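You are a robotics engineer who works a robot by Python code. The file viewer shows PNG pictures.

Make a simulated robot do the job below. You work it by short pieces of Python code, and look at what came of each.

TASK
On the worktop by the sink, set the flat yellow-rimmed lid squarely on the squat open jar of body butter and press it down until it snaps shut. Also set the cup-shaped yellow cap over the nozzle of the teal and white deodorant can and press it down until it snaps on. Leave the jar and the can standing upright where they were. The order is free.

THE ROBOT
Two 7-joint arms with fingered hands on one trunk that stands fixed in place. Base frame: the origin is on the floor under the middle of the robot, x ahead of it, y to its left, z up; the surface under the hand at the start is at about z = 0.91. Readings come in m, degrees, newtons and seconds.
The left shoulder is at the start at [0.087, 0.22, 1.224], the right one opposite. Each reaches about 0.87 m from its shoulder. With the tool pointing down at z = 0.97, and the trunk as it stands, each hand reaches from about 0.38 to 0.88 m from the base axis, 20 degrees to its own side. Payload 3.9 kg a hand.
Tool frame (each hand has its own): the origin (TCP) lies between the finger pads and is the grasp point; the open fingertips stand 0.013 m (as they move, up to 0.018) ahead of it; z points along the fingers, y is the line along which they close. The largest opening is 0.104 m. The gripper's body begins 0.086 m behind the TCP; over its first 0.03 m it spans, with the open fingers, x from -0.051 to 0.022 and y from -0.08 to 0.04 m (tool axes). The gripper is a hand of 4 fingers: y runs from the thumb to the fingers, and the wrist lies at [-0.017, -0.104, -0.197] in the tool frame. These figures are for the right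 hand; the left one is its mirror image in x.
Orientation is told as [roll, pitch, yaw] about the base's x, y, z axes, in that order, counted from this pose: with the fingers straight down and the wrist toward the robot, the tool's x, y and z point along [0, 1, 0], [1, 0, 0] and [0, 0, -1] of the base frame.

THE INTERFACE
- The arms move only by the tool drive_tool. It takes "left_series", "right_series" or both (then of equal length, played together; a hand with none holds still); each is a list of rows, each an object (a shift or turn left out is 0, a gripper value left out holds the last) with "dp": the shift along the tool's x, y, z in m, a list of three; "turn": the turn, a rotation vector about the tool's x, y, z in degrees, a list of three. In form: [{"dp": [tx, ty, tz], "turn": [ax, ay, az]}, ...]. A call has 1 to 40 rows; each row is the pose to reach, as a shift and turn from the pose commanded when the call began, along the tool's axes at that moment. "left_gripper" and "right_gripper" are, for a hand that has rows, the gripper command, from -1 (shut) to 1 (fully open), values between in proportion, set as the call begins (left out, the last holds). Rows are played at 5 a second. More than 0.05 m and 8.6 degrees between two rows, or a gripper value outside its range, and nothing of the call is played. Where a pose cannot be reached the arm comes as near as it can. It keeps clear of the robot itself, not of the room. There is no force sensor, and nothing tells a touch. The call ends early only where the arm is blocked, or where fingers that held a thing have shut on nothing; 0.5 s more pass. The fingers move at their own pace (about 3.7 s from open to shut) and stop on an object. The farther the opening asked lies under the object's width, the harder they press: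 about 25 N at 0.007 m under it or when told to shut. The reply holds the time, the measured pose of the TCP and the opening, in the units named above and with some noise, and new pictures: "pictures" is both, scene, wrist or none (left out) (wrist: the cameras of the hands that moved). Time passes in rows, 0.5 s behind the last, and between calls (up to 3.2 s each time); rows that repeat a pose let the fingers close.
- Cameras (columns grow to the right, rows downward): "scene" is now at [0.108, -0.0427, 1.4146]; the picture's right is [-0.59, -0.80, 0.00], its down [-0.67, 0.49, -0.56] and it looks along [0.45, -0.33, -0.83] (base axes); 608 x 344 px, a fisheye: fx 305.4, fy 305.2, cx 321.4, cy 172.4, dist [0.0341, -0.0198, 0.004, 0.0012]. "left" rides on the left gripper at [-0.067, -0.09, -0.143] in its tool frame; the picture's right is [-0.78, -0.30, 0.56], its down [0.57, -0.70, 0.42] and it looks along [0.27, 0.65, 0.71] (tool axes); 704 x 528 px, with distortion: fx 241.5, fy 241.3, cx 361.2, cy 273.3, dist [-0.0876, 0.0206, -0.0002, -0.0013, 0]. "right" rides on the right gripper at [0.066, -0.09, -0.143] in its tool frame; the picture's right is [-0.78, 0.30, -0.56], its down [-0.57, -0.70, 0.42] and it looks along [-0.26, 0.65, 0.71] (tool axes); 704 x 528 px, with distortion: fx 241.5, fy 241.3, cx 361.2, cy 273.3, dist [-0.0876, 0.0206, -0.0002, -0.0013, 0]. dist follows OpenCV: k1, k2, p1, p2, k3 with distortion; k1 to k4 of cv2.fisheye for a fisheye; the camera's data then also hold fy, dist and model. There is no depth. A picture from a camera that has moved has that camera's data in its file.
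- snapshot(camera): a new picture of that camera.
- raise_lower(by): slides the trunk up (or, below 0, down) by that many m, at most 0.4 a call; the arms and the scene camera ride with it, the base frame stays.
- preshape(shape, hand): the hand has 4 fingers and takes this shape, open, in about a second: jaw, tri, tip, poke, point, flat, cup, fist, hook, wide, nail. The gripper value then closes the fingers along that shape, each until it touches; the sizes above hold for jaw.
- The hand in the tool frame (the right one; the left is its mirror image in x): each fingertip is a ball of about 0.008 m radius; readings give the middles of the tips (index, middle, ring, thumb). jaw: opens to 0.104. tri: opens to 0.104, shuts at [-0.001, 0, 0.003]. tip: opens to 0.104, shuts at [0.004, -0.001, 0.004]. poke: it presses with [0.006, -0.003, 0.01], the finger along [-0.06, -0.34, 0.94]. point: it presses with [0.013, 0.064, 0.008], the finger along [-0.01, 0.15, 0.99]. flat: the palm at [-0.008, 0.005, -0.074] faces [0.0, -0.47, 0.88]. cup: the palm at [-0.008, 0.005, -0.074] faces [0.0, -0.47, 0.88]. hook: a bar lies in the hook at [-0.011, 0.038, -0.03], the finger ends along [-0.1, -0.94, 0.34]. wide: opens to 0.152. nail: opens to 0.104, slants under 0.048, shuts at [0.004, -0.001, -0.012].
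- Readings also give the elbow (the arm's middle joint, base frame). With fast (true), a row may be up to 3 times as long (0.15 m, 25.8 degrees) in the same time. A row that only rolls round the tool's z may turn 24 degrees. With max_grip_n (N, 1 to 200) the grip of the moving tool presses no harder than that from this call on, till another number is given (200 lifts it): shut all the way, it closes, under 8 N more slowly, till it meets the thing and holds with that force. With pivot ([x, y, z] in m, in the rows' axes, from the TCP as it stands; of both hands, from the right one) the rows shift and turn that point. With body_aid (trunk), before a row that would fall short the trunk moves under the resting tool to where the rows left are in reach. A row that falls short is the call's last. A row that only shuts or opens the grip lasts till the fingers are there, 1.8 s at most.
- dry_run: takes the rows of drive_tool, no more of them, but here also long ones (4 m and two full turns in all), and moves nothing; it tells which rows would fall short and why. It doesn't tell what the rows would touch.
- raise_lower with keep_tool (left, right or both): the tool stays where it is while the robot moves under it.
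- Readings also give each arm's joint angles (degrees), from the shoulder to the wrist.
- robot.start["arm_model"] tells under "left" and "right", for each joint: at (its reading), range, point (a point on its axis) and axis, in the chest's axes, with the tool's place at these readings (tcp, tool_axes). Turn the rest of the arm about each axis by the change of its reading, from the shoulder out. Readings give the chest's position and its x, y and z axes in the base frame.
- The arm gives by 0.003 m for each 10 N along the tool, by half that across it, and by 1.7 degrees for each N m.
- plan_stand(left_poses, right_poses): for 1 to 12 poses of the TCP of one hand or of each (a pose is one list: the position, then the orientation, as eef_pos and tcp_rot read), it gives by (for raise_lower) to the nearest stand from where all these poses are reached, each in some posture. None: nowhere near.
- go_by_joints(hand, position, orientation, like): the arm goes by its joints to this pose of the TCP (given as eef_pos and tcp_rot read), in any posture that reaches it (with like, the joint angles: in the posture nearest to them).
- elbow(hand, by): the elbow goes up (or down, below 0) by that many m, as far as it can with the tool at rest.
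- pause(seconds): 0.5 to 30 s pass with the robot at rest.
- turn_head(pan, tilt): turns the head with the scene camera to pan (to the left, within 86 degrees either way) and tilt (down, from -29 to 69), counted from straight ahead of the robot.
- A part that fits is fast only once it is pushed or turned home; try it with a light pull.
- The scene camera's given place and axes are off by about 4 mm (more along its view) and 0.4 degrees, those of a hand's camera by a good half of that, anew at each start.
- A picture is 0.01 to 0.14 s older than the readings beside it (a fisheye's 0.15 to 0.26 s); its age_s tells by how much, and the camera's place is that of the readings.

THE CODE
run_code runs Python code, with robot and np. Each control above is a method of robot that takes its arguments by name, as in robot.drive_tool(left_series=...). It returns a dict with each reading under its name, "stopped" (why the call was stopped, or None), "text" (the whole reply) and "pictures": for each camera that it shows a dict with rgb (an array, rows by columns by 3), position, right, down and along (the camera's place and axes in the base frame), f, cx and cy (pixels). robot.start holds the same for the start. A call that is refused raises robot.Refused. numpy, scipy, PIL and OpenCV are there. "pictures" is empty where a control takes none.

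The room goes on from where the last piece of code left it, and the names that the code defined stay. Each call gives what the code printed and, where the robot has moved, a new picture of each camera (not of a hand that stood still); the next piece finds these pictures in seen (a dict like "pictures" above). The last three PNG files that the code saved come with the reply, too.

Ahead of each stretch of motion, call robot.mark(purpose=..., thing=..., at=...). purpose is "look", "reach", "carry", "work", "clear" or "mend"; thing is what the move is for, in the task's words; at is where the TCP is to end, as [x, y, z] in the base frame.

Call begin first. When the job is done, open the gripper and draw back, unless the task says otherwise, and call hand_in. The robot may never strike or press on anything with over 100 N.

Request:
begin()

```text
The code runs in /workdir/runs/start0.
t: 0.0
left_eef_pos: [0.585, 0.1589, 1.1846]
left_tcp_rot: [-0.1, 0.0, 0.0]
left_finger_gap: 0.1037
left_shape: jaw
left_fingertips: [[-0.0121, 0.0587, 0.0032], [0.0109, 0.0603, 0.0039], [0.035, 0.0599, -0.0003], [-0.0002, -0.0594, 0.0013]]
left_joint angles: [56.7, 47.2, -24.2, 116.1, 50.4, -107.8, 51.9]
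left_elbow: [0.319, 0.3842, 1.1511]
right_eef_pos: [0.4442, -0.3216, 1.2288]
right_tcp_rot: [-0.1, 0.0, 0.0]
right_finger_gap: 0.1035
right_shape: jaw
right_fingertips: [[0.0121, 0.059, 0.0027], [-0.0115, 0.0594, 0.0045], [-0.0356, 0.0589, 0.0003], [-0.0002, -0.0599, 0.0012]]
right_joint angles: [6.4, 92.2, 31.4, 112.2, -89.0, 90.2, -155.1]
right_elbow: [0.1041, -0.5112, 1.2443]
trunk travel left (down, up): [-0.668, 0.272]
chest position: [0.0002, -0.0003, 1.2149]
chest axes: [[1.0, 0.0, -0.0002], [0.0, 1.0, 0.0001], [0.0002, -0.0001, 1.0]]
head pan, tilt: [-36.4, 56.0]
at 0 s; pictures: scene, right, left
```

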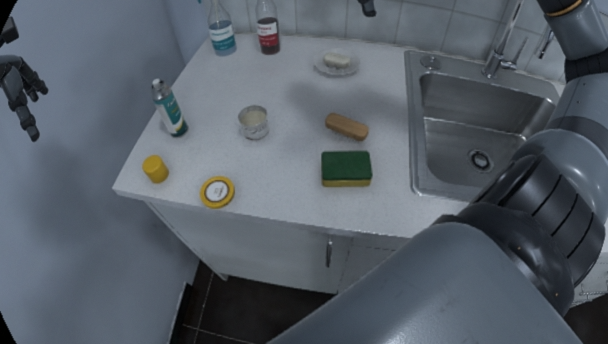

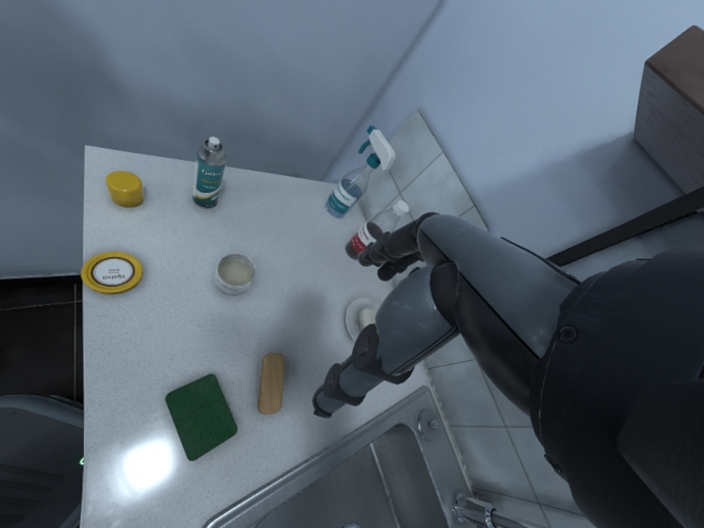

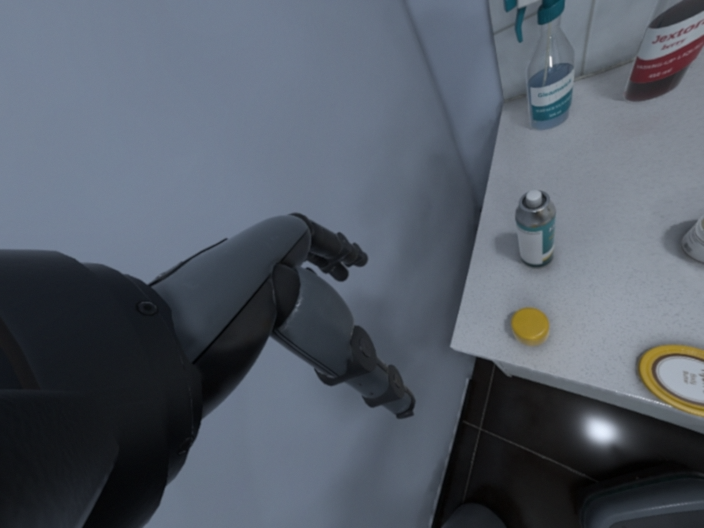

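```python
import cv2, json
from PIL import Image
S=robot.start
print(S.keys())
for k,v in S['pictures'].items():
    print(k,{a:(b if a!='rgb' else b.shape) for a,b in v.items()})
print(S['arm_model'])
print([m for m in dir(robot) if not m.startswith('_')])
P0=S['pictures']
for k in P0:
    im=Image.fromarray(P0[k]['rgb']); im=im.resize((im.width*2,im.height*2),Image.LANCZOS); im.save(f's0_{k}.png')
```

```text
dict_keys(['stopped', 'text', 't', 'left_eef_pos', 'left_tcp_rot', 'left_finger_gap', 'left_shape', 'left_fingertips', 'left_joint angles', 'left_elbow', 'right_eef_pos', 'right_tcp_rot', 'right_finger_gap', 'right_shape', 'right_fingertips', 'right_joint angles', 'right_elbow', 'trunk travel left (down, up)', 'chest position', 'chest axes', 'head pan, tilt', 'pictures', 'arm_model'])
scene {'position': array([ 0.108 , -0.0427,  1.4146]), 'right': array([-0.5935, -0.8048,  0.    ]), 'down': array([-0.6669,  0.4918, -0.5598]), 'along': array([ 0.4505, -0.3323, -0.8287]), 'f': 305.4, 'cx': 321.4, 'cy': 172.4, 'fy': 305.2, 'dist': array([ 0.0341, -0.0198,  0.004 ,  0.0012]), 'model': 'fisheye', 'age_s': 0.181, 'rgb': (344, 608, 3)}
right {'position': array([ 0.3533, -0.2539,  1.3713]), 'right': array([ 0.2963, -0.776 ,  0.5569]), 'down': array([-0.7018, -0.5724, -0.4242]), 'along': array([ 0.6479, -0.2651, -0.7141]), 'f': 241.5, 'cx': 361.2, 'cy': 273.3, 'fy': 241.3, 'dist': array([-0.0876,  0.0206, -0.0002, -0.0013,  0.    ]), 'model': 'radial', 'age_s': 0.081, 'rgb': (528, 704, 3)}
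left {'position': array([0.4945, 0.0916, 1.3298]), 'right': array([-0.2949, -0.7764, -0.557 ]), 'down': array([-0.7019,  0.5716, -0.4251]), 'along': array([ 0.6484,  0.2656, -0.7134]), 'f': 241.5, 'cx': 361.2, 'cy': 273.3, 'fy': 241.3, 'dist': array([-0.0876,  0.0206, -0.0002, -0.0013,  0.    ]), 'model': 'radial', 'age_s': 0.074, 'rgb': (528, 704, 3)}
{'left': {'at': [56.73, 47.19, -24.17, 116.06, 50.35, -107.85, 51.85], 'range': [[-66.0, 170.0], [-23.0, 147.0], [-147.0, 147.0], [2.0, 144.0], [-164.0, 164.0], [-115.0, 115.0], [-172.0, 172.0]], 'point': [[0.0698, 0.1536, 0.0001], [0.087, 0.2204, 0.0089], [0.1498, 0.274, -0.0176], [0.3164, 0.3833, -0.0642], [0.3756, 0.3113, -0.0003], [0.4804, 0.1758, 0.1676], [0.5135, 0.1758, 0.1237]], 'axis': [[0.0001, -0.9554, -0.2955], [0.5484, -0.247, 0.7989], [-0.7241, -0.6181, 0.306], [0.1569, -0.5797, -0.7996], [-0.2851, 0.7485, -0.5987], [-0.6279, -0.6178, -0.4734], [-0.6019, -0.0001, 0.7986]], 'slides': [False, False, False, False, False, False, False], 'tcp': [0.5848, 0.159, -0.0289], 'tool_axes': [[-0.0001, 1.0, 0.0], [1.0, 0.0001, 0.0001], [0.0001, 0.0, -1.0]]}, 'right': {'at': [6.43, 92.2, 31.39, 112.24, -89.02, 90.2, -155.06], 'range': [[-66.0, 170.0], [-23.0, 147.0], [-147.0, 147.0], [2.0, 144.0], [-164.0, 164.0], [-115.0, 115.0], [-172.0, 172.0]], 'point': [[0.0698, -0.1535, 0.0001], [0.0721, -0.2229, 0.0002], [0.0746, -0.3096, 0.0037], [0.1041, -0.5103, 0.0299], [0.1925, -0.4913, 0.0977], [0.3391, -0.3378, 0.2092], [0.3722, -0.3377, 0.1653]], 'axis': [[-0.0001, -0.9553, 0.2956], [-0.9937, -0.0331, -0.1071], [0.029, -0.9988, 0.04], [-0.6101, 0.014, 0.7922], [0.7219, 0.4218, 0.5485], [-0.3369, 0.9067, -0.2538], [0.6019, 0.0001, -0.7986]], 'slides': [False, False, False, False, False, False, False], 'tcp': [0.4436, -0.3209,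 0.0127], 'tool_axes': [[-0.0001, 1.0, 0.0], [1.0, 0.0001, 0.0001], [0.0001, 0.0, -1.0]]}}
['Refused', 'start']
at 0 s; pictures: s0_scene.png, s0_right.png, s0_left.png
```

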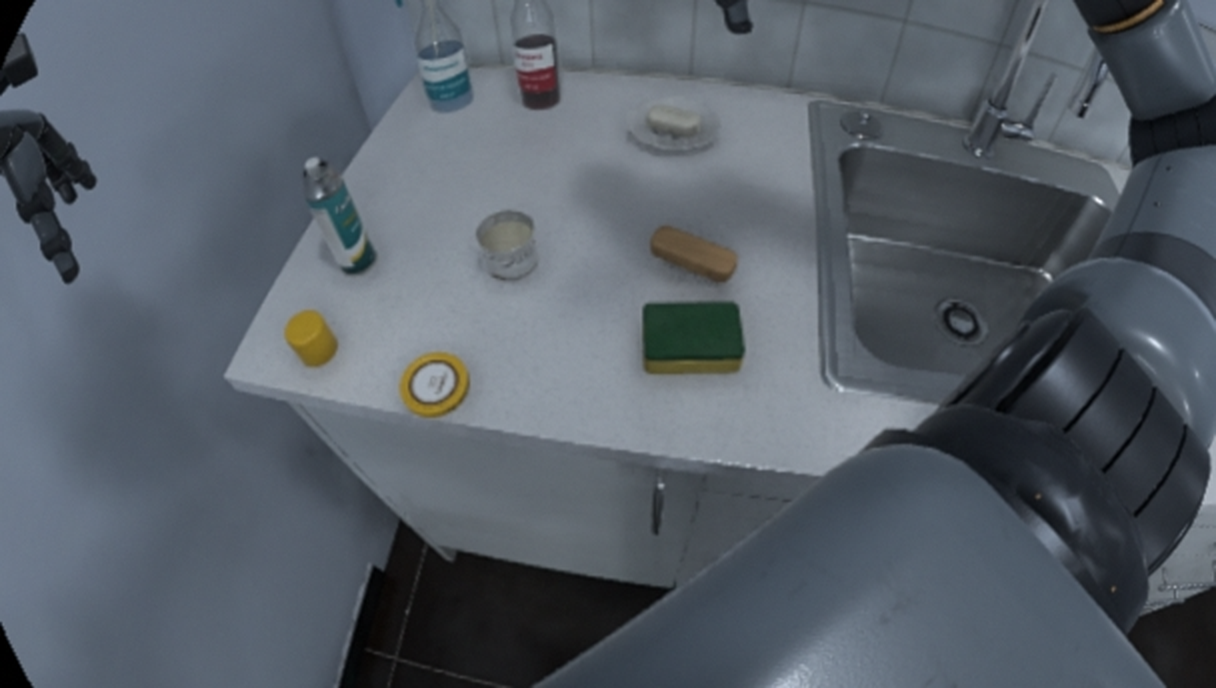

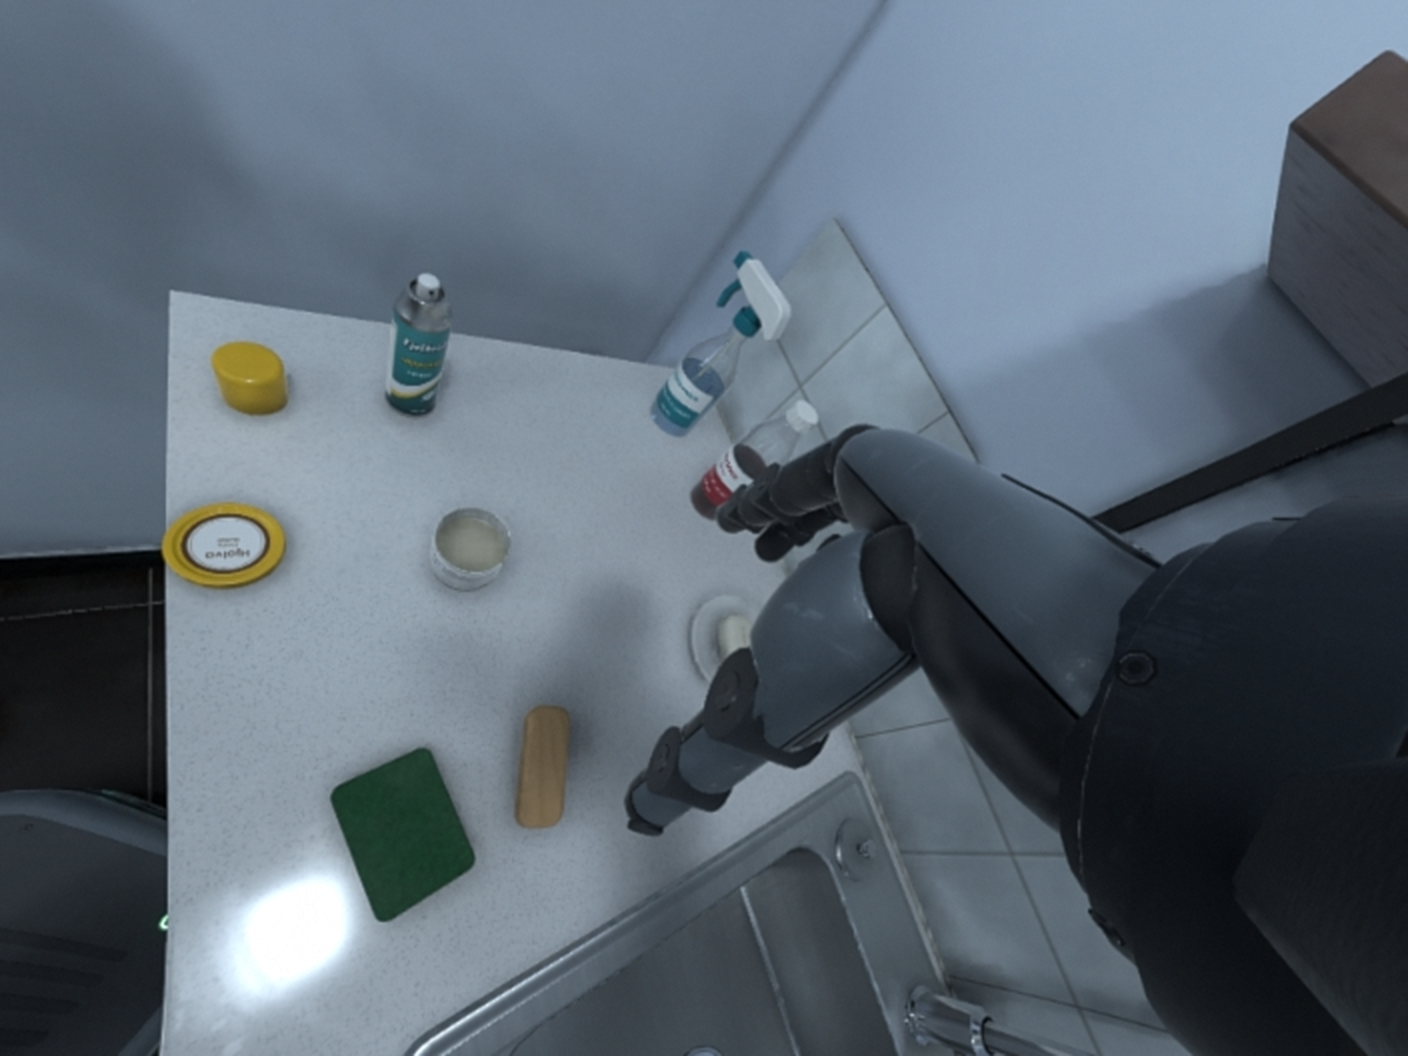

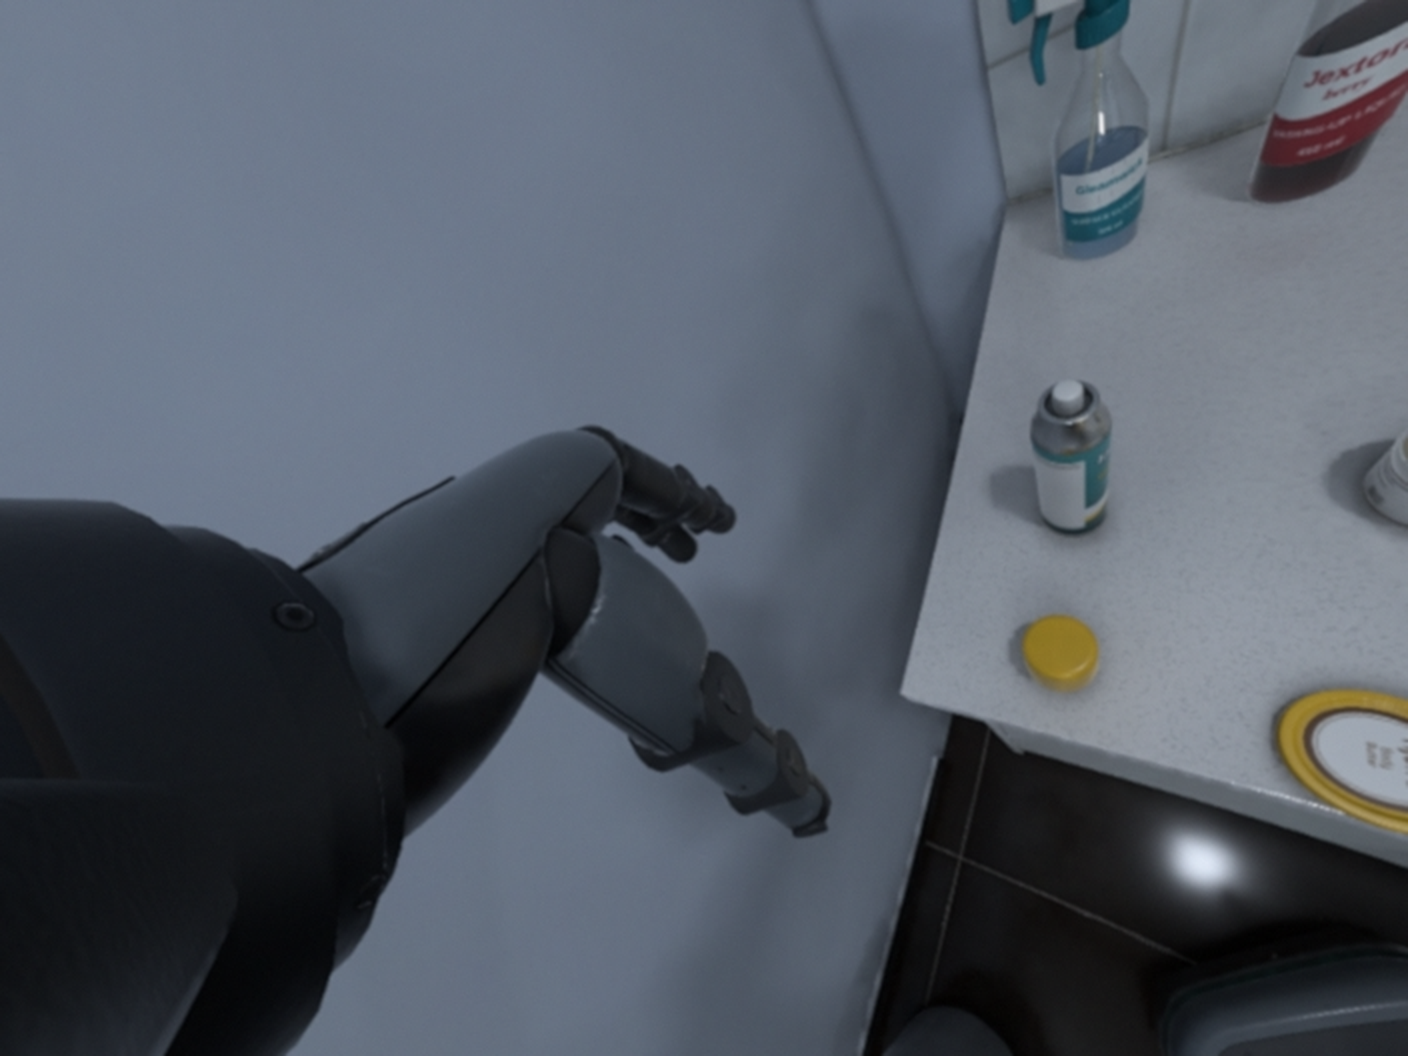

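```python
from scipy.spatial.transform import Rotation as Rot
from scipy.optimize import least_squares
def Kof(c): return np.array([[c['f'],0,c['cx']],[0,c['fy'],c['cy']],[0,0,1.]])
def Rof(c):
    M=np.array([c['right'],c['down'],c['along']],float)
    u,s,vt=np.linalg.svd(M); return u@vt
def proj(c,P):
    P=np.atleast_2d(np.array(P,float)); X=(P-np.array(c['position']))@Rof(c).T
    if c['model']=='fisheye':
        r=np.hypot(X[:,0],X[:,1]); th=np.arctan2(r,X[:,2]); k=c['dist']
        td=th*(1+k[0]*th**2+k[1]*th**4+k[2]*th**6+k[3]*th**8)
        x=X[:,0]/np.maximum(r,1e-12)*td; y=X[:,1]/np.maximum(r,1e-12)*td
    else:
        a=X[:,0]/X[:,2]; b=X[:,1]/X[:,2]; k1,k2,p1,p2,k3=c['dist']; r2=a*a+b*b
        g=1+k1*r2+k2*r2**2+k3*r2**3
        x=a*g+2*p1*a*b+p2*(r2+2*a*a); y=b*g+p1*(r2+2*b*b)+2*p2*a*b
    return np.c_[c['f']*x+c['cx'],c['fy']*y+c['cy']]
def ray(c,uv):
    uv=np.array(uv,float).reshape(-1,1,2)
    if c['model']=='fisheye': n=cv2.fisheye.undistortPoints(uv,Kof(c),np.array(c['dist'],float))
    else: n=cv2.undistortPointsIter(uv,Kof(c),np.array(c['dist'],float),None,None,(3,100,1e-9))
    n=n.reshape(-1,2); d=np.c_[n,np.ones(len(n))]@Rof(c)
    return d/np.linalg.norm(d,axis=1,keepdims=True)
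def onz(c,uv,z):
    d=ray(c,uv); p=np.array(c['position']); return p+d*((z-p[2])/d[:,2])[:,None]
def tri(obs):
    A=np.zeros((3,3));b=np.zeros(3)
    for c,uv in obs:
        d=ray(c,uv)[0]; M=np.eye(3)-np.outer(d,d); A+=M; b+=M@np.array(c['position'])
    p=np.linalg.solve(A,b); return p,[np.round(proj(c,p)[0]-uv,1) for c,uv in obs]
def crop(c,cen,half,s=10,curves=None,grid=True,gain=1.0):
    x0=int(cen[0]-half);y0=int(cen[1]-half); n=int(2*half)
    im=c['rgb']; pad=200
    im=cv2.copyMakeBorder(im,pad,pad,pad,pad,cv2.BORDER_CONSTANT)
    a=im[y0+pad:y0+pad+n,x0+pad:x0+pad+n]
    a=np.clip(cv2.resize(a.astype(np.float32),None,fx=s,fy=s,interpolation=cv2.INTER_CUBIC)*gain,0,255).astype(np.uint8).copy()
    if grid:
        for x in range((x0//10+1)*10,x0+n,10):
            X=int((x-x0+.5)*s); cv2.line(a,(X,0),(X,8),(255,255,0),1); cv2.putText(a,str(x),(X-12,20),0,0.35,(255,255,0),1)
        for y in range((y0//10+1)*10,y0+n,10):
            Y=int((y-y0+.5)*s); cv2.line(a,(0,Y),(8,Y),(255,255,0),1); cv2.putText(a,str(y),(10,Y+4),0,0.35,(255,255,0),1)
    cols=[(255,0,0),(0,255,0),(255,0,255),(0,255,255),(0,0,255),(255,128,0)]
    for i,cu in enumerate(curves or []):
        uv=proj(c,cu); q=((uv-[x0,y0]+.5)*s)
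        for p in q: cv2.circle(a,(int(p[0]),int(p[1])),1,cols[i%6],-1)
    return a
def circ(x,y,z,r,n=60):
    t=np.linspace(0,2*np.pi,n,endpoint=False); return np.c_[x+r*np.cos(t),y+r*np.sin(t),np.full(n,z)]
def save(n,*ims):
    h=max(i.shape[0] for i in ims)
    Image.fromarray(np.hstack([np.pad(i,((0,h-i.shape[0]),(0,4),(0,0))) for i in ims])).save(n)
def avg(cam,n=6):
    L=[robot.snapshot(camera=cam) for _ in range(n)]
    c=dict(L[-1]['pictures'][cam]); c['rgb']=np.mean([l['pictures'][cam]['rgb'] for l in L],0).astype(np.float32)
    for k in ('position','right','down','along'): c[k]=np.mean([l['pictures'][cam][k] for l in L],0)
    return c
r=robot.snapshot(camera='scene'); print(r['text'])
A0={k:avg(k) for k in ('scene','right','left')}
print(robot.snapshot(camera='scene')['text'])
save('a.png',crop(A0['scene'],(254,122),30,8,gain=1.3),crop(A0['right'],(235,274),30,8,gain=1.3),crop(A0['left'],(690,240),30,8,gain=1.3))
save('b.png',crop(A0['scene'],(217,192),40,6,gain=1.3),crop(A0['right'],(112,272),40,6,gain=1.3),crop(A0['left'],(670,380),40,6,gain=1.3))
save('c.png',crop(A0['scene'],(168,108),45,6,gain=1.3),crop(A0['right'],(210,172),45,6,gain=1.3),crop(A0['left'],(535,228),45,6,gain=1.3))
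```

```text
taken
taken
at 0 s; pictures: a.png, b.png, c.png
```

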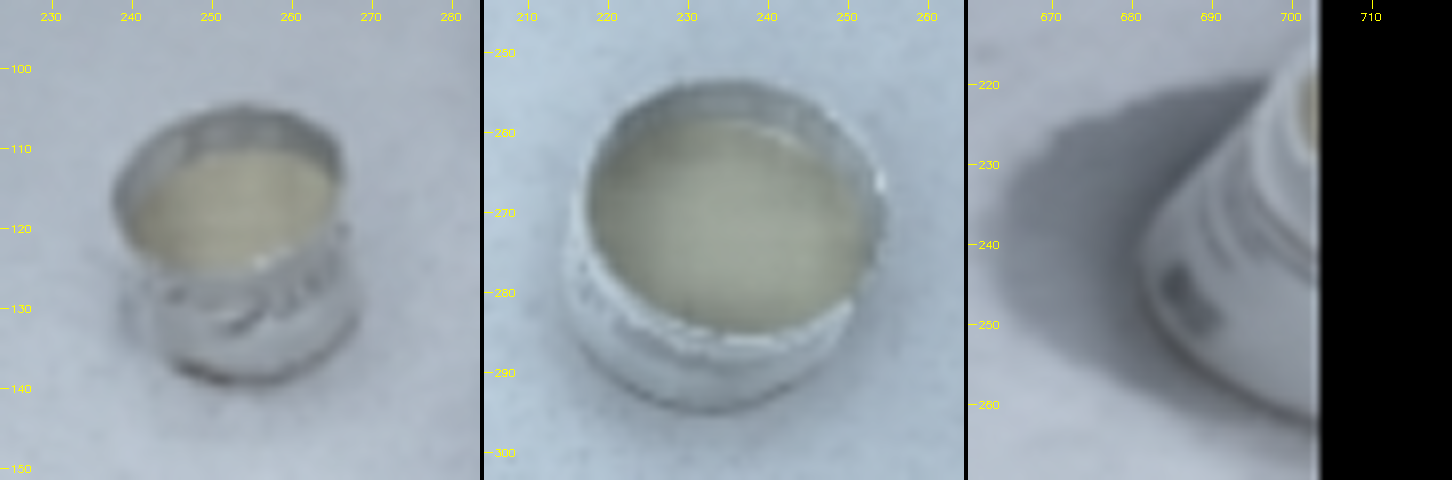

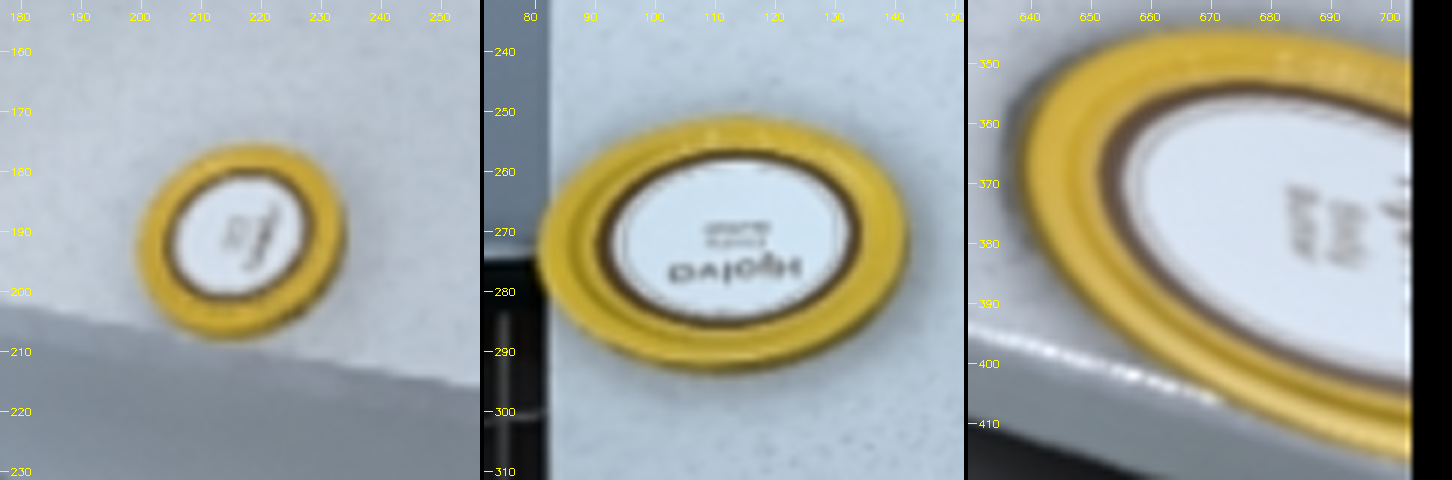

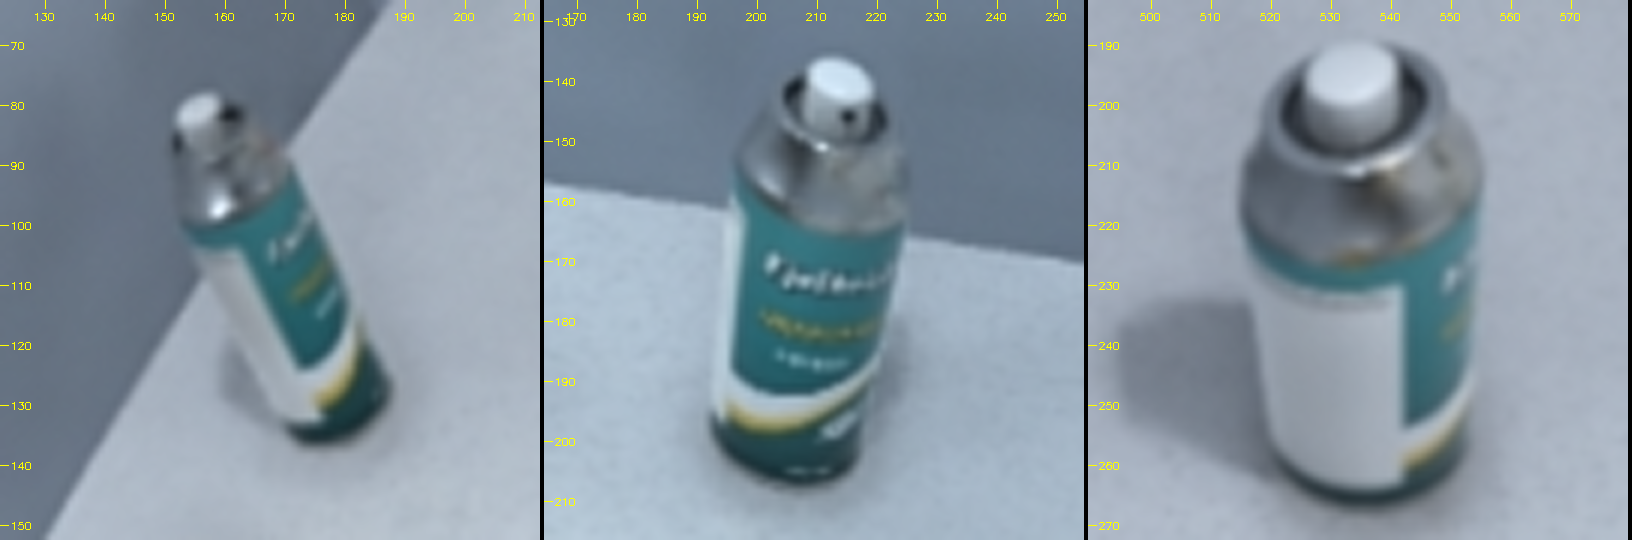

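```python
sc,rc,lc=A0['scene'],A0['right'],A0['left']
print('nozzle',tri([(sc,(155.7,81)),(rc,(213.8,140)),(lc,(533.6,194.8))]))
print('jar top',tri([(sc,(252,114.8)),(rc,(235.7,269.7))]))
print('lid',tri([(sc,(216.5,190.6)),(rc,(112.6,271)),(lc,(692,379))]))
print('corner',tri([(sc,(112.3,187.6)),(rc,(85,145)),(lc,(450.5,346.3))]))
print('cap',tri([(sc,(152.3,163.8)),(rc,(123.5,180.3)),(lc,(530,324))]))
save('a.png',crop(sc,(155,168),25,10,gain=1.3),crop(rc,(125,188),25,10,gain=1.3),crop(lc,(530,326),25,10,gain=1.3))
save('b.png',crop(sc,(115,188),25,10,gain=1.3),crop(rc,(85,145),25,10,gain=1.3),crop(lc,(450,346),25,10,gain=1.3))
print(onz(rc,[(85,145),(83,300),(83,500),(322,182),(338,208),(358,250),(362,322),(272,385),(203,415)],0.91))
```

```text
nozzle (array([ 0.6713541 , -0.0450369 ,  1.06888101]), [array([0.4, 0.3]), array([-0.3, -0.4]), array([-0.2, -0.5])])
jar top (array([ 0.55499683, -0.19153473,  0.96691003]), [array([-0.2, -0.1]), array([0. , 0.2])])
lid (array([ 0.46221445, -0.0522501 ,  0.92478557]), [array([ 0.1, -1. ]), array([-0. ,  0.6]), array([-1.5,  1.3])])
corner (array([0.6195898 , 0.15182658, 0.91848874]), [array([ 1.2, -0.7]), array([-1. , -0.3]), array([-1.3,  0.5])])
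cap (array([0.58005085, 0.0380643 , 0.95764056]), [array([ 0.1, -0.8]), array([-0.9,  0.9]), array([-1., -0.])])
[[ 0.62513657  0.15831414  0.91      ]
 [ 0.41344027 -0.05242742  0.91      ]
 [ 0.24227932 -0.22373801  0.91      ]
 [ 0.97645565 -0.19499153  0.91      ]
 [ 0.92641444 -0.2780772   0.91      ]
 [ 0.83580222 -0.38915001  0.91      ]
 [ 0.64617104 -0.4756466   0.91      ]
 [ 0.43541568 -0.35338529  0.91      ]
 [ 0.35457688 -0.28196866  0.91      ]]
at 0 s; pictures: a.png, b.png
```

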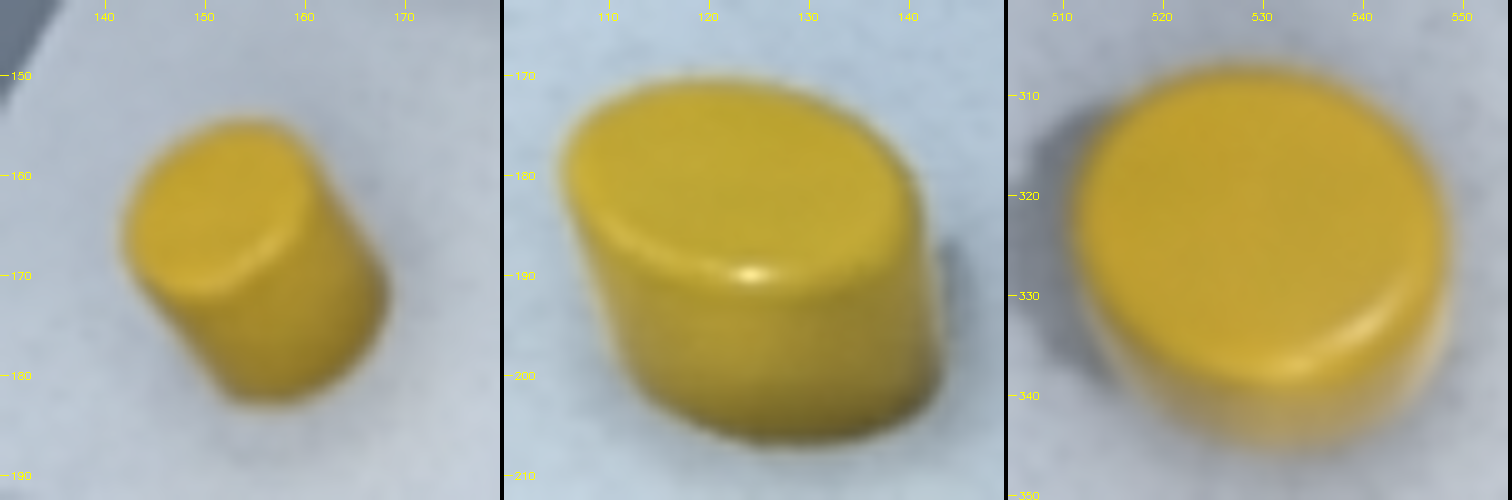

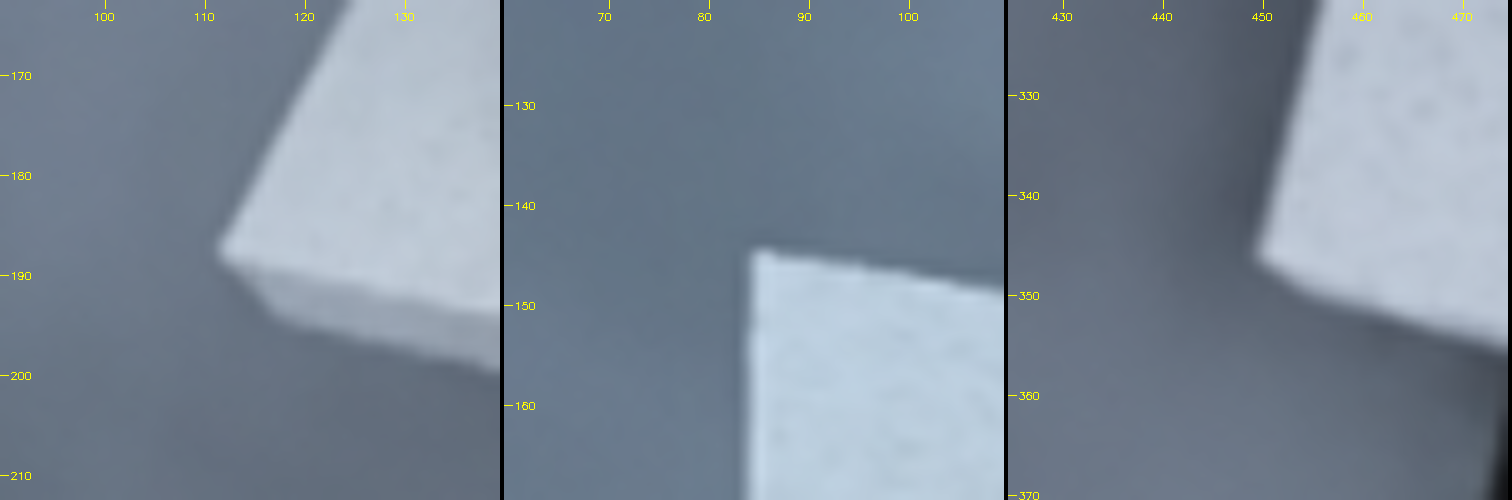

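```python
from scipy.ndimage import map_coordinates, gaussian_filter
from scipy.spatial import ConvexHull
def samp(img,uv): return map_coordinates(img,[uv[...,1],uv[...,0]],order=3,mode='nearest')
def yel(c):
    a=c['rgb'].astype(float); return (a[...,0]+a[...,1])/2-a[...,2]
def radial_edges(img,cen,rmax,n=72,sign=-1,rmin=3,thr=None):
    out=[]
    for t in np.linspace(0,2*np.pi,n,endpoint=False):
        rr=np.arange(rmin,rmax,0.1); uv=np.array(cen)+rr[:,None]*[np.cos(t),np.sin(t)]
        ok=(uv[:,0]<img.shape[1]-1)&(uv[:,1]<img.shape[0]-1)&(uv.min(1)>0)
        v=samp(img,uv[ok]); 
        if len(v)<10: continue
        idx=np.where((v[:-1]>thr)&(v[1:]<=thr))[0]
        if len(idx) and v[-1]<thr and idx[-1]<len(v)-15: out.append(uv[idx[-1]]+0.05*np.array([np.cos(t),np.sin(t)]))
    return np.array(out)
def hull_dist(uvm,pts):
    h=ConvexHull(uvm); return (pts@h.equations[:,:2].T+h.equations[:,2]).max(1)
def refine(img,pts,cen,w=2.5,sign=1):
    o=[]
    el=cv2.fitEllipse(pts.astype(np.float32))
    for i,p in enumerate(pts):
        tg=pts[min(i+2,len(pts)-1)]-pts[max(i-2,0)]; nn=np.array([tg[1],-tg[0]]); nn/=np.linalg.norm(nn)
        if nn@(p-cen)<0: nn=-nn
        s=np.arange(-w,w,0.05); v=samp(img,p+s[:,None]*nn); g=np.gradient(v)*sign
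        o.append(p+s[np.argmax(g)]*nn)
    return np.array(o)
E={}
for nm,cens,rm in (('cap',[(155,168),(125,188),(530,326)],28),('lid',[(217,192),(112,272),(680,376)],50)):
    for c,k,cen in zip((sc,rc,lc),'srl',cens):
        p=radial_edges(yel(c),cen,rm,thr=25)
        E[nm,k]=refine(gaussian_filter(c['rgb'][...,2].astype(float),0.5),p,np.array(cen))
        print(nm,k,len(p),np.mean(np.linalg.norm(E[nm,k]-cen,axis=1)-np.linalg.norm(p-cen,axis=1)))
def cyl(x,y,z0,h,r,b=0.002,n=90): 
    return np.vstack([circ(x,y,z0,r,n),circ(x,y,z0+h-b,r,n),circ(x,y,z0+h-b*.3,r-b*.3,n),circ(x,y,z0+h,r-b,n)])
for z0 in (0.91,0.915):
  for nm,p0 in (('cap',[.58,.038,.045,.022]),('lid',[.462,-.052,.012,.036])):
    for c,k in zip((sc,rc,lc),'srl'):
        f=least_squares(lambda p:hull_dist(proj(c,cyl(p[0],p[1],z0,p[2],p[3])),E[nm,k]),p0,x_scale=.001,diff_step=1e-4,loss='soft_l1',f_scale=.3)
        print(z0,nm,k,f.x.round(4),f.fun.std().round(2))
print('wall',onz(rc,[(0,281),(80,276)],0),onz(lc,[(468,380),(436,500)],0.0),onz(lc,[(468,380),(436,500)],0.08))
print(tri([(rc,(380,90)),(lc,(440,100))]))
```

```text
cap s 72 -0.114658311635906
cap r 72 0.0377355053435605
cap l 72 -0.24045640122663045
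lid s 72 -0.13652301007062329
lid r 72 -0.08606749435217588
lid l 49 0.5350601326296801
0.91 cap s [0.5879 0.042  0.0425 0.0228] 0.1
0.91 cap r [0.5851 0.042  0.0427 0.0224] 0.19
0.91 cap l [0.5822 0.0365 0.0472 0.0219] 0.57
0.91 lid s [ 0.4656 -0.0508  0.0099  0.0352] 0.13
0.91 lid r [ 0.4655 -0.0493  0.0104  0.0346] 0.45
0.91 lid l [ 0.4637 -0.0573  0.0034  0.036 ] 0.66
0.915 cap s [0.5832 0.0412 0.0421 0.0226] 0.1
0.915 cap r [0.5826 0.0388 0.0423 0.0221] 0.19
0.915 cap l [0.5812 0.0372 0.0467 0.0217] 0.57
0.915 lid s [ 0.4621 -0.0507  0.0098  0.0348] 0.13
0.915 lid r [ 0.4643 -0.0515  0.0103  0.0342] 0.45
0.915 lid l [ 0.464  -0.0555  0.0034  0.0356] 0.66
wall [[0.47135049 0.56580927 0.        ]
 [0.6061191  0.43129484 0.        ]] [[0.71351228 0.28742827 0.        ]
 [0.33139129 0.67533777 0.        ]] [[0.70033662 0.27564736 0.08      ]
 [0.34120381 0.64022045 0.08      ]]
(array([ 1.02066056, -0.14743971,  1.1216452 ]), [array([-28.5,  14.9]), array([ -2.1, -46.3])])
at 0 s; pictures: none, as the robot has not moved
```

```python
z0=0.9165
jc=[circ(.555,-.1915,.967,.032),circ(.555,-.1915,z0,.032)]
save('a.png',crop(sc,(254,122),30,8,jc,gain=1.3),crop(rc,(235,274),30,8,jc,gain=1.3),crop(lc,(690,240),30,8,jc,gain=1.3))
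cc=[circ(.6714,-.045,1.069,.0075,24),circ(.6714,-.045,z0,.0215),circ(.6714,-.045,1.035,.0215),circ(.6714,-.045,1.056,.0145)]
save('c.png',crop(sc,(168,108),45,6,cc,gain=1.3),crop(rc,(210,172),45,6,cc,gain=1.3),crop(lc,(535,228),45,6,cc,gain=1.3))
R0=np.array([[0,1,0],[1,0,0],[0,0,-1.]])
def Rtool(rpy): return Rot.from_euler('xyz',rpy,degrees=True).as_matrix()@R0
def rpy_of(R): return Rot.from_matrix(R@R0.T).as_euler('xyz',degrees=True)
cmd={'left':[np.array(S['left_eef_pos'],float),Rtool([0,0,0])],'right':[np.array(S['right_eef_pos'],float),Rtool([0,0,0])]}
def rows_for(h,poses):
    p0,Rr=cmd[h]
    return [{'dp':(Rr.T@(np.array(p)-p0)).tolist(),'turn':Rot.from_matrix(Rr.T@R).as_rotvec(degrees=True).tolist()} for p,R in poses]
for yaw in (0,20,45,70):
    R=Rtool([0,0,yaw])
    r=robot.dry_run(right_series=rows_for('right',[([.463,-.053,1.02],R),([.463,-.053,.93],R),([.463,-.053,1.02],R),([.555,-.1915,1.02],R),([.555,-.1915,.96],R)]))
    print(yaw,r['text'])
for yaw in (0,-20,-45):
    R=Rtool([0,0,yaw])
    r=robot.dry_run(left_series=rows_for('left',[([.581,.038,1.03],R),([.581,.038,.94],R),([.581,.038,1.12],R),([.671,-.045,1.12],R),([.671,-.045,1.04],R)]))
    print(yaw,r['text'])
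print(r)
```

```text
0 every row is in reach
right fingertips at the last pose, as now bent (base frame): [[0.614, -0.179, 0.956], [0.615, -0.202, 0.955], [0.614, -0.226, 0.959], [0.495, -0.191, 0.958]]
20 every row is in reach
right fingertips at the last pose, as now bent (base frame): [[0.606, -0.159, 0.956], [0.615, -0.181, 0.955], [0.622, -0.204, 0.959], [0.498, -0.211, 0.958]]
45 right hand would fall short: row 4, 5 (row 4: joint 7 at its end (1 is at the shoulder); short by 0.102 m and 1.0 degrees; another posture of the arm reaches the last pose; with body_aid the robot looks for a place from which the rows are in reach)
right fingertips at the last pose, as now bent (base frame): [[0.588, -0.141, 0.956], [0.605, -0.156, 0.955], [0.621, -0.174, 0.959], [0.512, -0.233, 0.958]]
70 right hand would fall short: row 1, 2, 3, 4, 5 (row 1: joint 7 at its end (1 is at the shoulder); short by 0.17 m and 35.0 degrees; another posture of the arm reaches the last pose; with body_aid the robot looks for a place from which the rows are in reach)
right fingertips at the last pose, as now bent (base frame): [[0.563, -0.131, 0.956], [0.585, -0.138, 0.955], [0.608, -0.147, 0.959], [0.534, -0.247, 0.958]]
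0 every row is in reach
left fingertips at the last pose, as now bent (base frame): [[0.73, -0.057, 1.038], [0.731, -0.034, 1.037], [0.731, -0.01, 1.041], [0.611, -0.045, 1.04]]
-20 every row is in reach
left fingertips at the last pose, as now bent (base frame): [[0.722, -0.076, 1.038], [0.731, -0.055, 1.037], [0.739, -0.033, 1.041], [0.615, -0.024, 1.04]]
-45 every row is in reach
left fingertips at the last pose, as now bent (base frame): [[0.704, -0.095, 1.038], [0.721, -0.08, 1.037], [0.738, -0.063, 1.041], [0.629, -0.003, 1.04]]
{'stopped': None, 'text': 'every row is in reach\nleft fingertips at the last pose, as now bent (base frame): [[0.704, -0.095, 1.038], [0.721, -0.08, 1.037], [0.738, -0.063, 1.041], [0.629, -0.003, 1.04]]', 'every row is in reach': '', 'left fingertips at the last pose, as now bent (base frame)': [[0.704, -0.095, 1.038], [0.721, -0.08, 1.037], [0.738, -0.063, 1.041], [0.629, -0.003, 1.04]], 'pictures': {}}
at 0 s; pictures: scene, a.png, c.png
```

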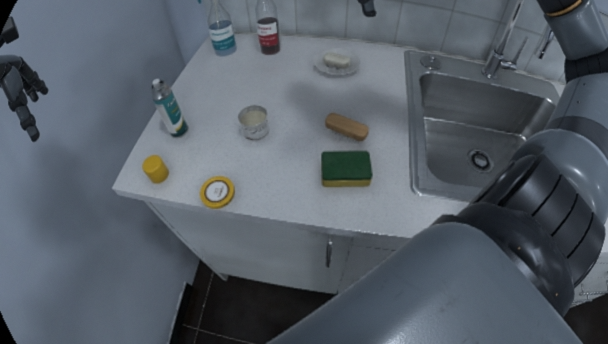

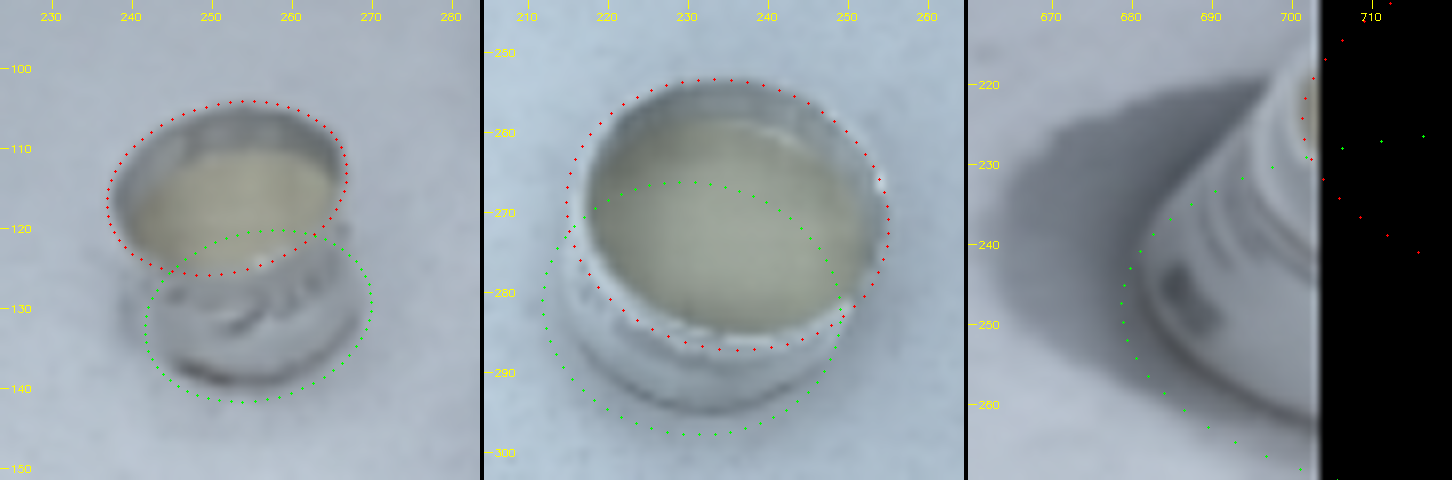

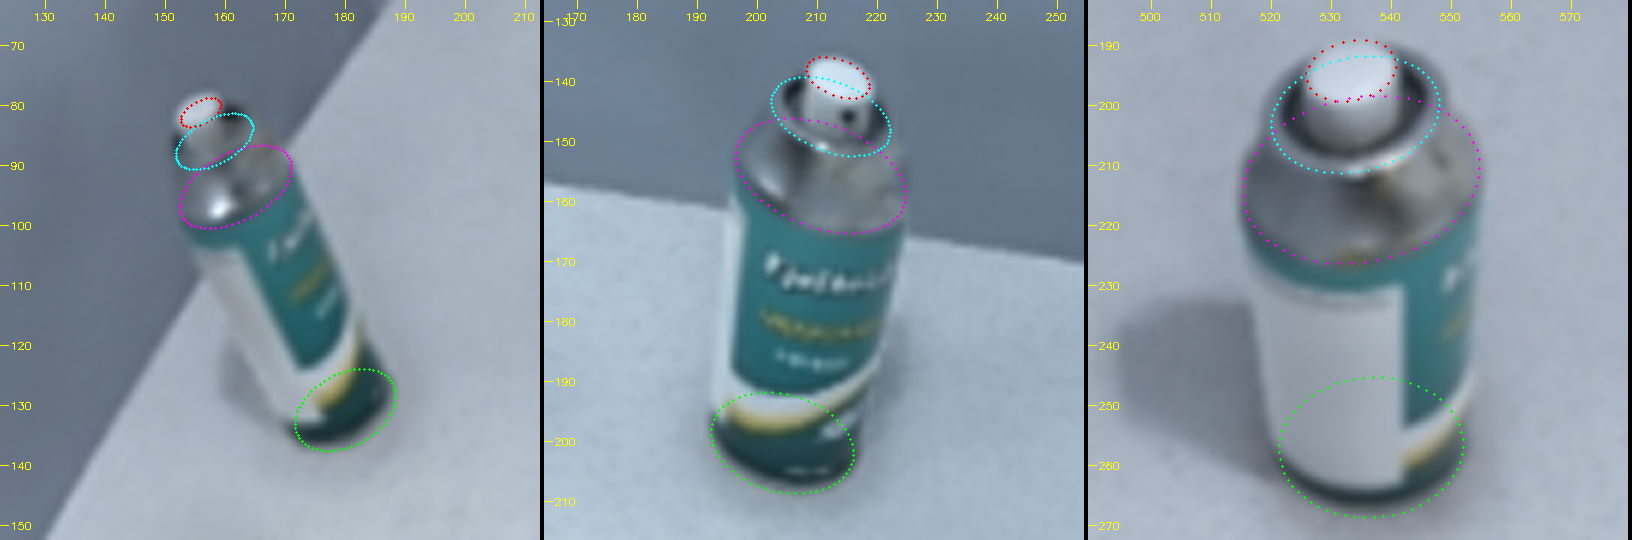

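```python
from scipy.interpolate import CubicSpline, PchipInterpolator
from scipy.spatial.transform import Slerp
LOG=[]
def gv(gap): return float(np.clip(2*gap/0.104-1,-1,1))
def path(h,pts,R=None,n=None,v=0.14,bez=True):
    p0,Rs=cmd[h]; R=Rs if R is None else R
    P=np.array([p0]+[np.array(p,float) for p in pts])
    u=np.linspace(0,1,400)
    from math import comb
    m=len(P)-1
    C=sum(comb(m,i)*(u**i*(1-u)**(m-i))[:,None]*P[i] for i in range(m+1))
    s=np.r_[0,np.cumsum(np.linalg.norm(np.diff(C,axis=0),axis=1))]
    ang=np.degrees(Rot.from_matrix(Rs.T@R).magnitude())
    if n is None: n=int(max(3,np.ceil(s[-1]/v*5),np.ceil(ang/5)))
    t=np.arange(1,n+1)/n; e=3*t**2-2*t**3
    sl=Slerp([0,1],Rot.from_matrix([Rs,R]))
    return [(np.array([np.interp(x*s[-1],s,C[:,k]) for k in range(3)]),sl(min(x,1)).as_matrix()) for x in e]
def play(h,poses,gap=None,quiet=False,**kw):
    a={h+'_series':rows_for(h,poses)}
    if gap is not None: a[h+'_gripper']=gv(gap)
    r=robot.drive_tool(**a,**kw)
    cmd[h]=[np.array(poses[-1][0],float),poses[-1][1]]
    LOG.append((h,cmd[h][0].copy(),{k:v for k,v in r.items() if k!='pictures'}))
    if r['stopped']: print('STOPPED',r['text'])
    print('t',r['t'],'cmd',cmd[h][0].round(4),'meas',r[h+'_eef_pos'],'d(mm)',((np.array(r[h+'_eef_pos'])-cmd[h][0])*1000).round(1),r[h+'_tcp_rot'],'gap',r[h+'_finger_gap'])
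    if not quiet: print('  tips',r[h+'_fingertips'],'\n  q',r[h+'_joint angles'],'elbow',r[h+'_elbow'],'chest',r['chest position'])
    return r
robot.mark(purpose='reach',thing='cup-shaped yellow cap',at=[0.581,0.038,0.948])
r=robot.preshape(shape='tri',hand='left'); print(r['text'])
r=play('left',path('left',[[.581,.038,1.10],[.581,.038,1.0]]),gap=0.07)
print(r['text'])
A1={k:avg(k) for k in ('scene','right','left')}
```

```text
t: 0.9
left_eef_pos: [0.585, 0.159, 1.1846]
left_tcp_rot: [-0.1, 0.0, 0.0]
left_finger_gap: 0.1038
left_shape: tri
left_fingertips: [[-0.0121, 0.0587, 0.0032], [0.0109, 0.0603, 0.0039], [0.0301, -0.0086, -0.0479], [-0.0002, -0.0594, 0.0013]]
left_joint angles: [56.7, 47.2, -24.2, 116.1, 50.3, -107.9, 51.9]
left_elbow: [0.319, 0.3842, 1.1511]
right_eef_pos: [0.4441, -0.3216, 1.2288]
right_tcp_rot: [-0.1, 0.0, 0.0]
right_finger_gap: 0.1035
right_shape: jaw
right_fingertips: [[0.0121, 0.059, 0.0027], [-0.0115, 0.0594, 0.0045], [-0.0356, 0.0589, 0.0003], [-0.0002, -0.0599, 0.0012]]
right_joint angles: [6.4, 92.2, 31.4, 112.2, -89.0, 90.2, -155.1]
right_elbow: [0.1041, -0.5112, 1.2443]
trunk travel left (down, up): [-0.668, 0.272]
chest position: [0.0002, -0.0003, 1.2149]
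chest axes: [[1.0, 0.0, -0.0001], [0.0, 1.0, 0.0001], [0.0001, -0.0001, 1.0]]
head pan, tilt: [-36.4, 56.0]
t 3.1 cmd [0.581 0.038 1.   ] meas [0.58, 0.0381, 1.0015] d(mm) [-1.   0.1  1.5] [-0.1, 0.0, 0.0] gap 0.07
  tips [[-0.011, 0.0422, 0.0044], [0.0116, 0.0421, 0.0042], [0.0299, -0.0068, -0.0545], [0.0004, -0.0439, 0.0039]] 
  q [52.5, 39.6, -53.9, 114.0, 32.2, -91.2, 70.6] elbow [0.3155, 0.3517, 1.102] chest [0.0002, -0.0004, 1.2146]
t: 3.1
left_eef_pos: [0.58, 0.0381, 1.0015]
left_tcp_rot: [-0.1, 0.0, 0.0]
left_finger_gap: 0.07
left_shape: tri
left_fingertips: [[-0.011, 0.0422, 0.0044], [0.0116, 0.0421, 0.0042], [0.0299, -0.0068, -0.0545], [0.0004, -0.0439, 0.0039]]
left_joint angles: [52.5, 39.6, -53.9, 114.0, 32.2, -91.2, 70.6]
left_elbow: [0.3155, 0.3517, 1.102]
right_eef_pos: [0.4444, -0.3218, 1.2286]
right_tcp_rot: [-0.1, 0.0, 0.0]
right_finger_gap: 0.1035
right_shape: jaw
right_fingertips: [[0.0121, 0.059, 0.0027], [-0.0115, 0.0594, 0.0045], [-0.0356, 0.0589, 0.0003], [-0.0002, -0.0599, 0.0012]]
right_joint angles: [6.5, 92.3, 31.3, 112.2, -89.0, 90.2, -155.1]
right_elbow: [0.1041, -0.5112, 1.2443]
left joints allow a turn about the tool's z of: [230.0, -100.0]
trunk travel left (down, up): [-0.668, 0.272]
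chest position: [0.0002, -0.0004, 1.2146]
chest axes: [[1.0, 0.0, -0.0001], [0.0, 1.0, 0.0001], [0.0001, -0.0001, 1.0]]
head pan, tilt: [-36.4, 56.0]
at 3 s; pictures: scene, left
```

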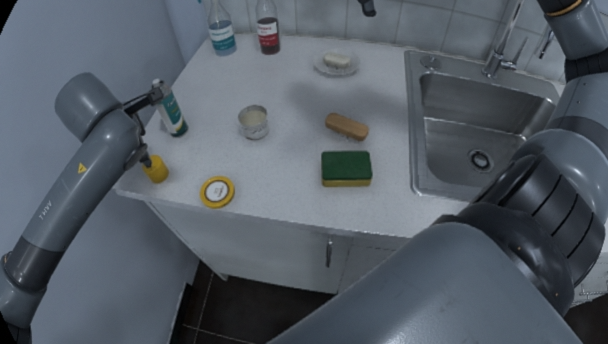

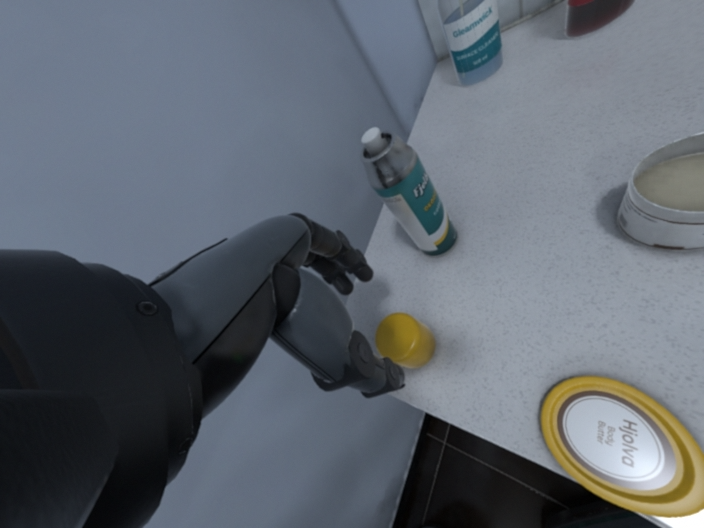

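```python
l1=A1['left']; print({k:v for k,v in l1.items() if k!='rgb'})
save('a.png',crop(l1,(405,340),45,8,[circ(.581,.038,z0,.022),circ(.581,.038,z0+.042,.022)],gain=1.4),crop(l1,(410,190),70,6,cc,gain=1.4))
save('b.png',crop(l1,(660,190),65,6,jc,gain=1.4),crop(l1,(620,445),90,4,[circ(.463,-.053,z0,.0345),circ(.463,-.053,z0+.01,.0345)],gain=1.2))
save('c.png',crop(A1['right'],(150,140),110,4,gain=1.2))
```

```text
{'position': array([ 0.4908, -0.0299,  1.1443]), 'right': array([-0.2959, -0.7752, -0.5582]), 'down': array([-0.7016,  0.5729, -0.4237]), 'along': array([ 0.6482,  0.2662, -0.7134]), 'f': 241.5, 'cx': 361.2, 'cy': 273.3, 'fy': 241.3, 'dist': array([-0.0876,  0.0206, -0.0002, -0.0013,  0.    ]), 'model': 'radial', 'age_s': 0.08}
at 3 s; pictures: a.png, b.png, c.png
```

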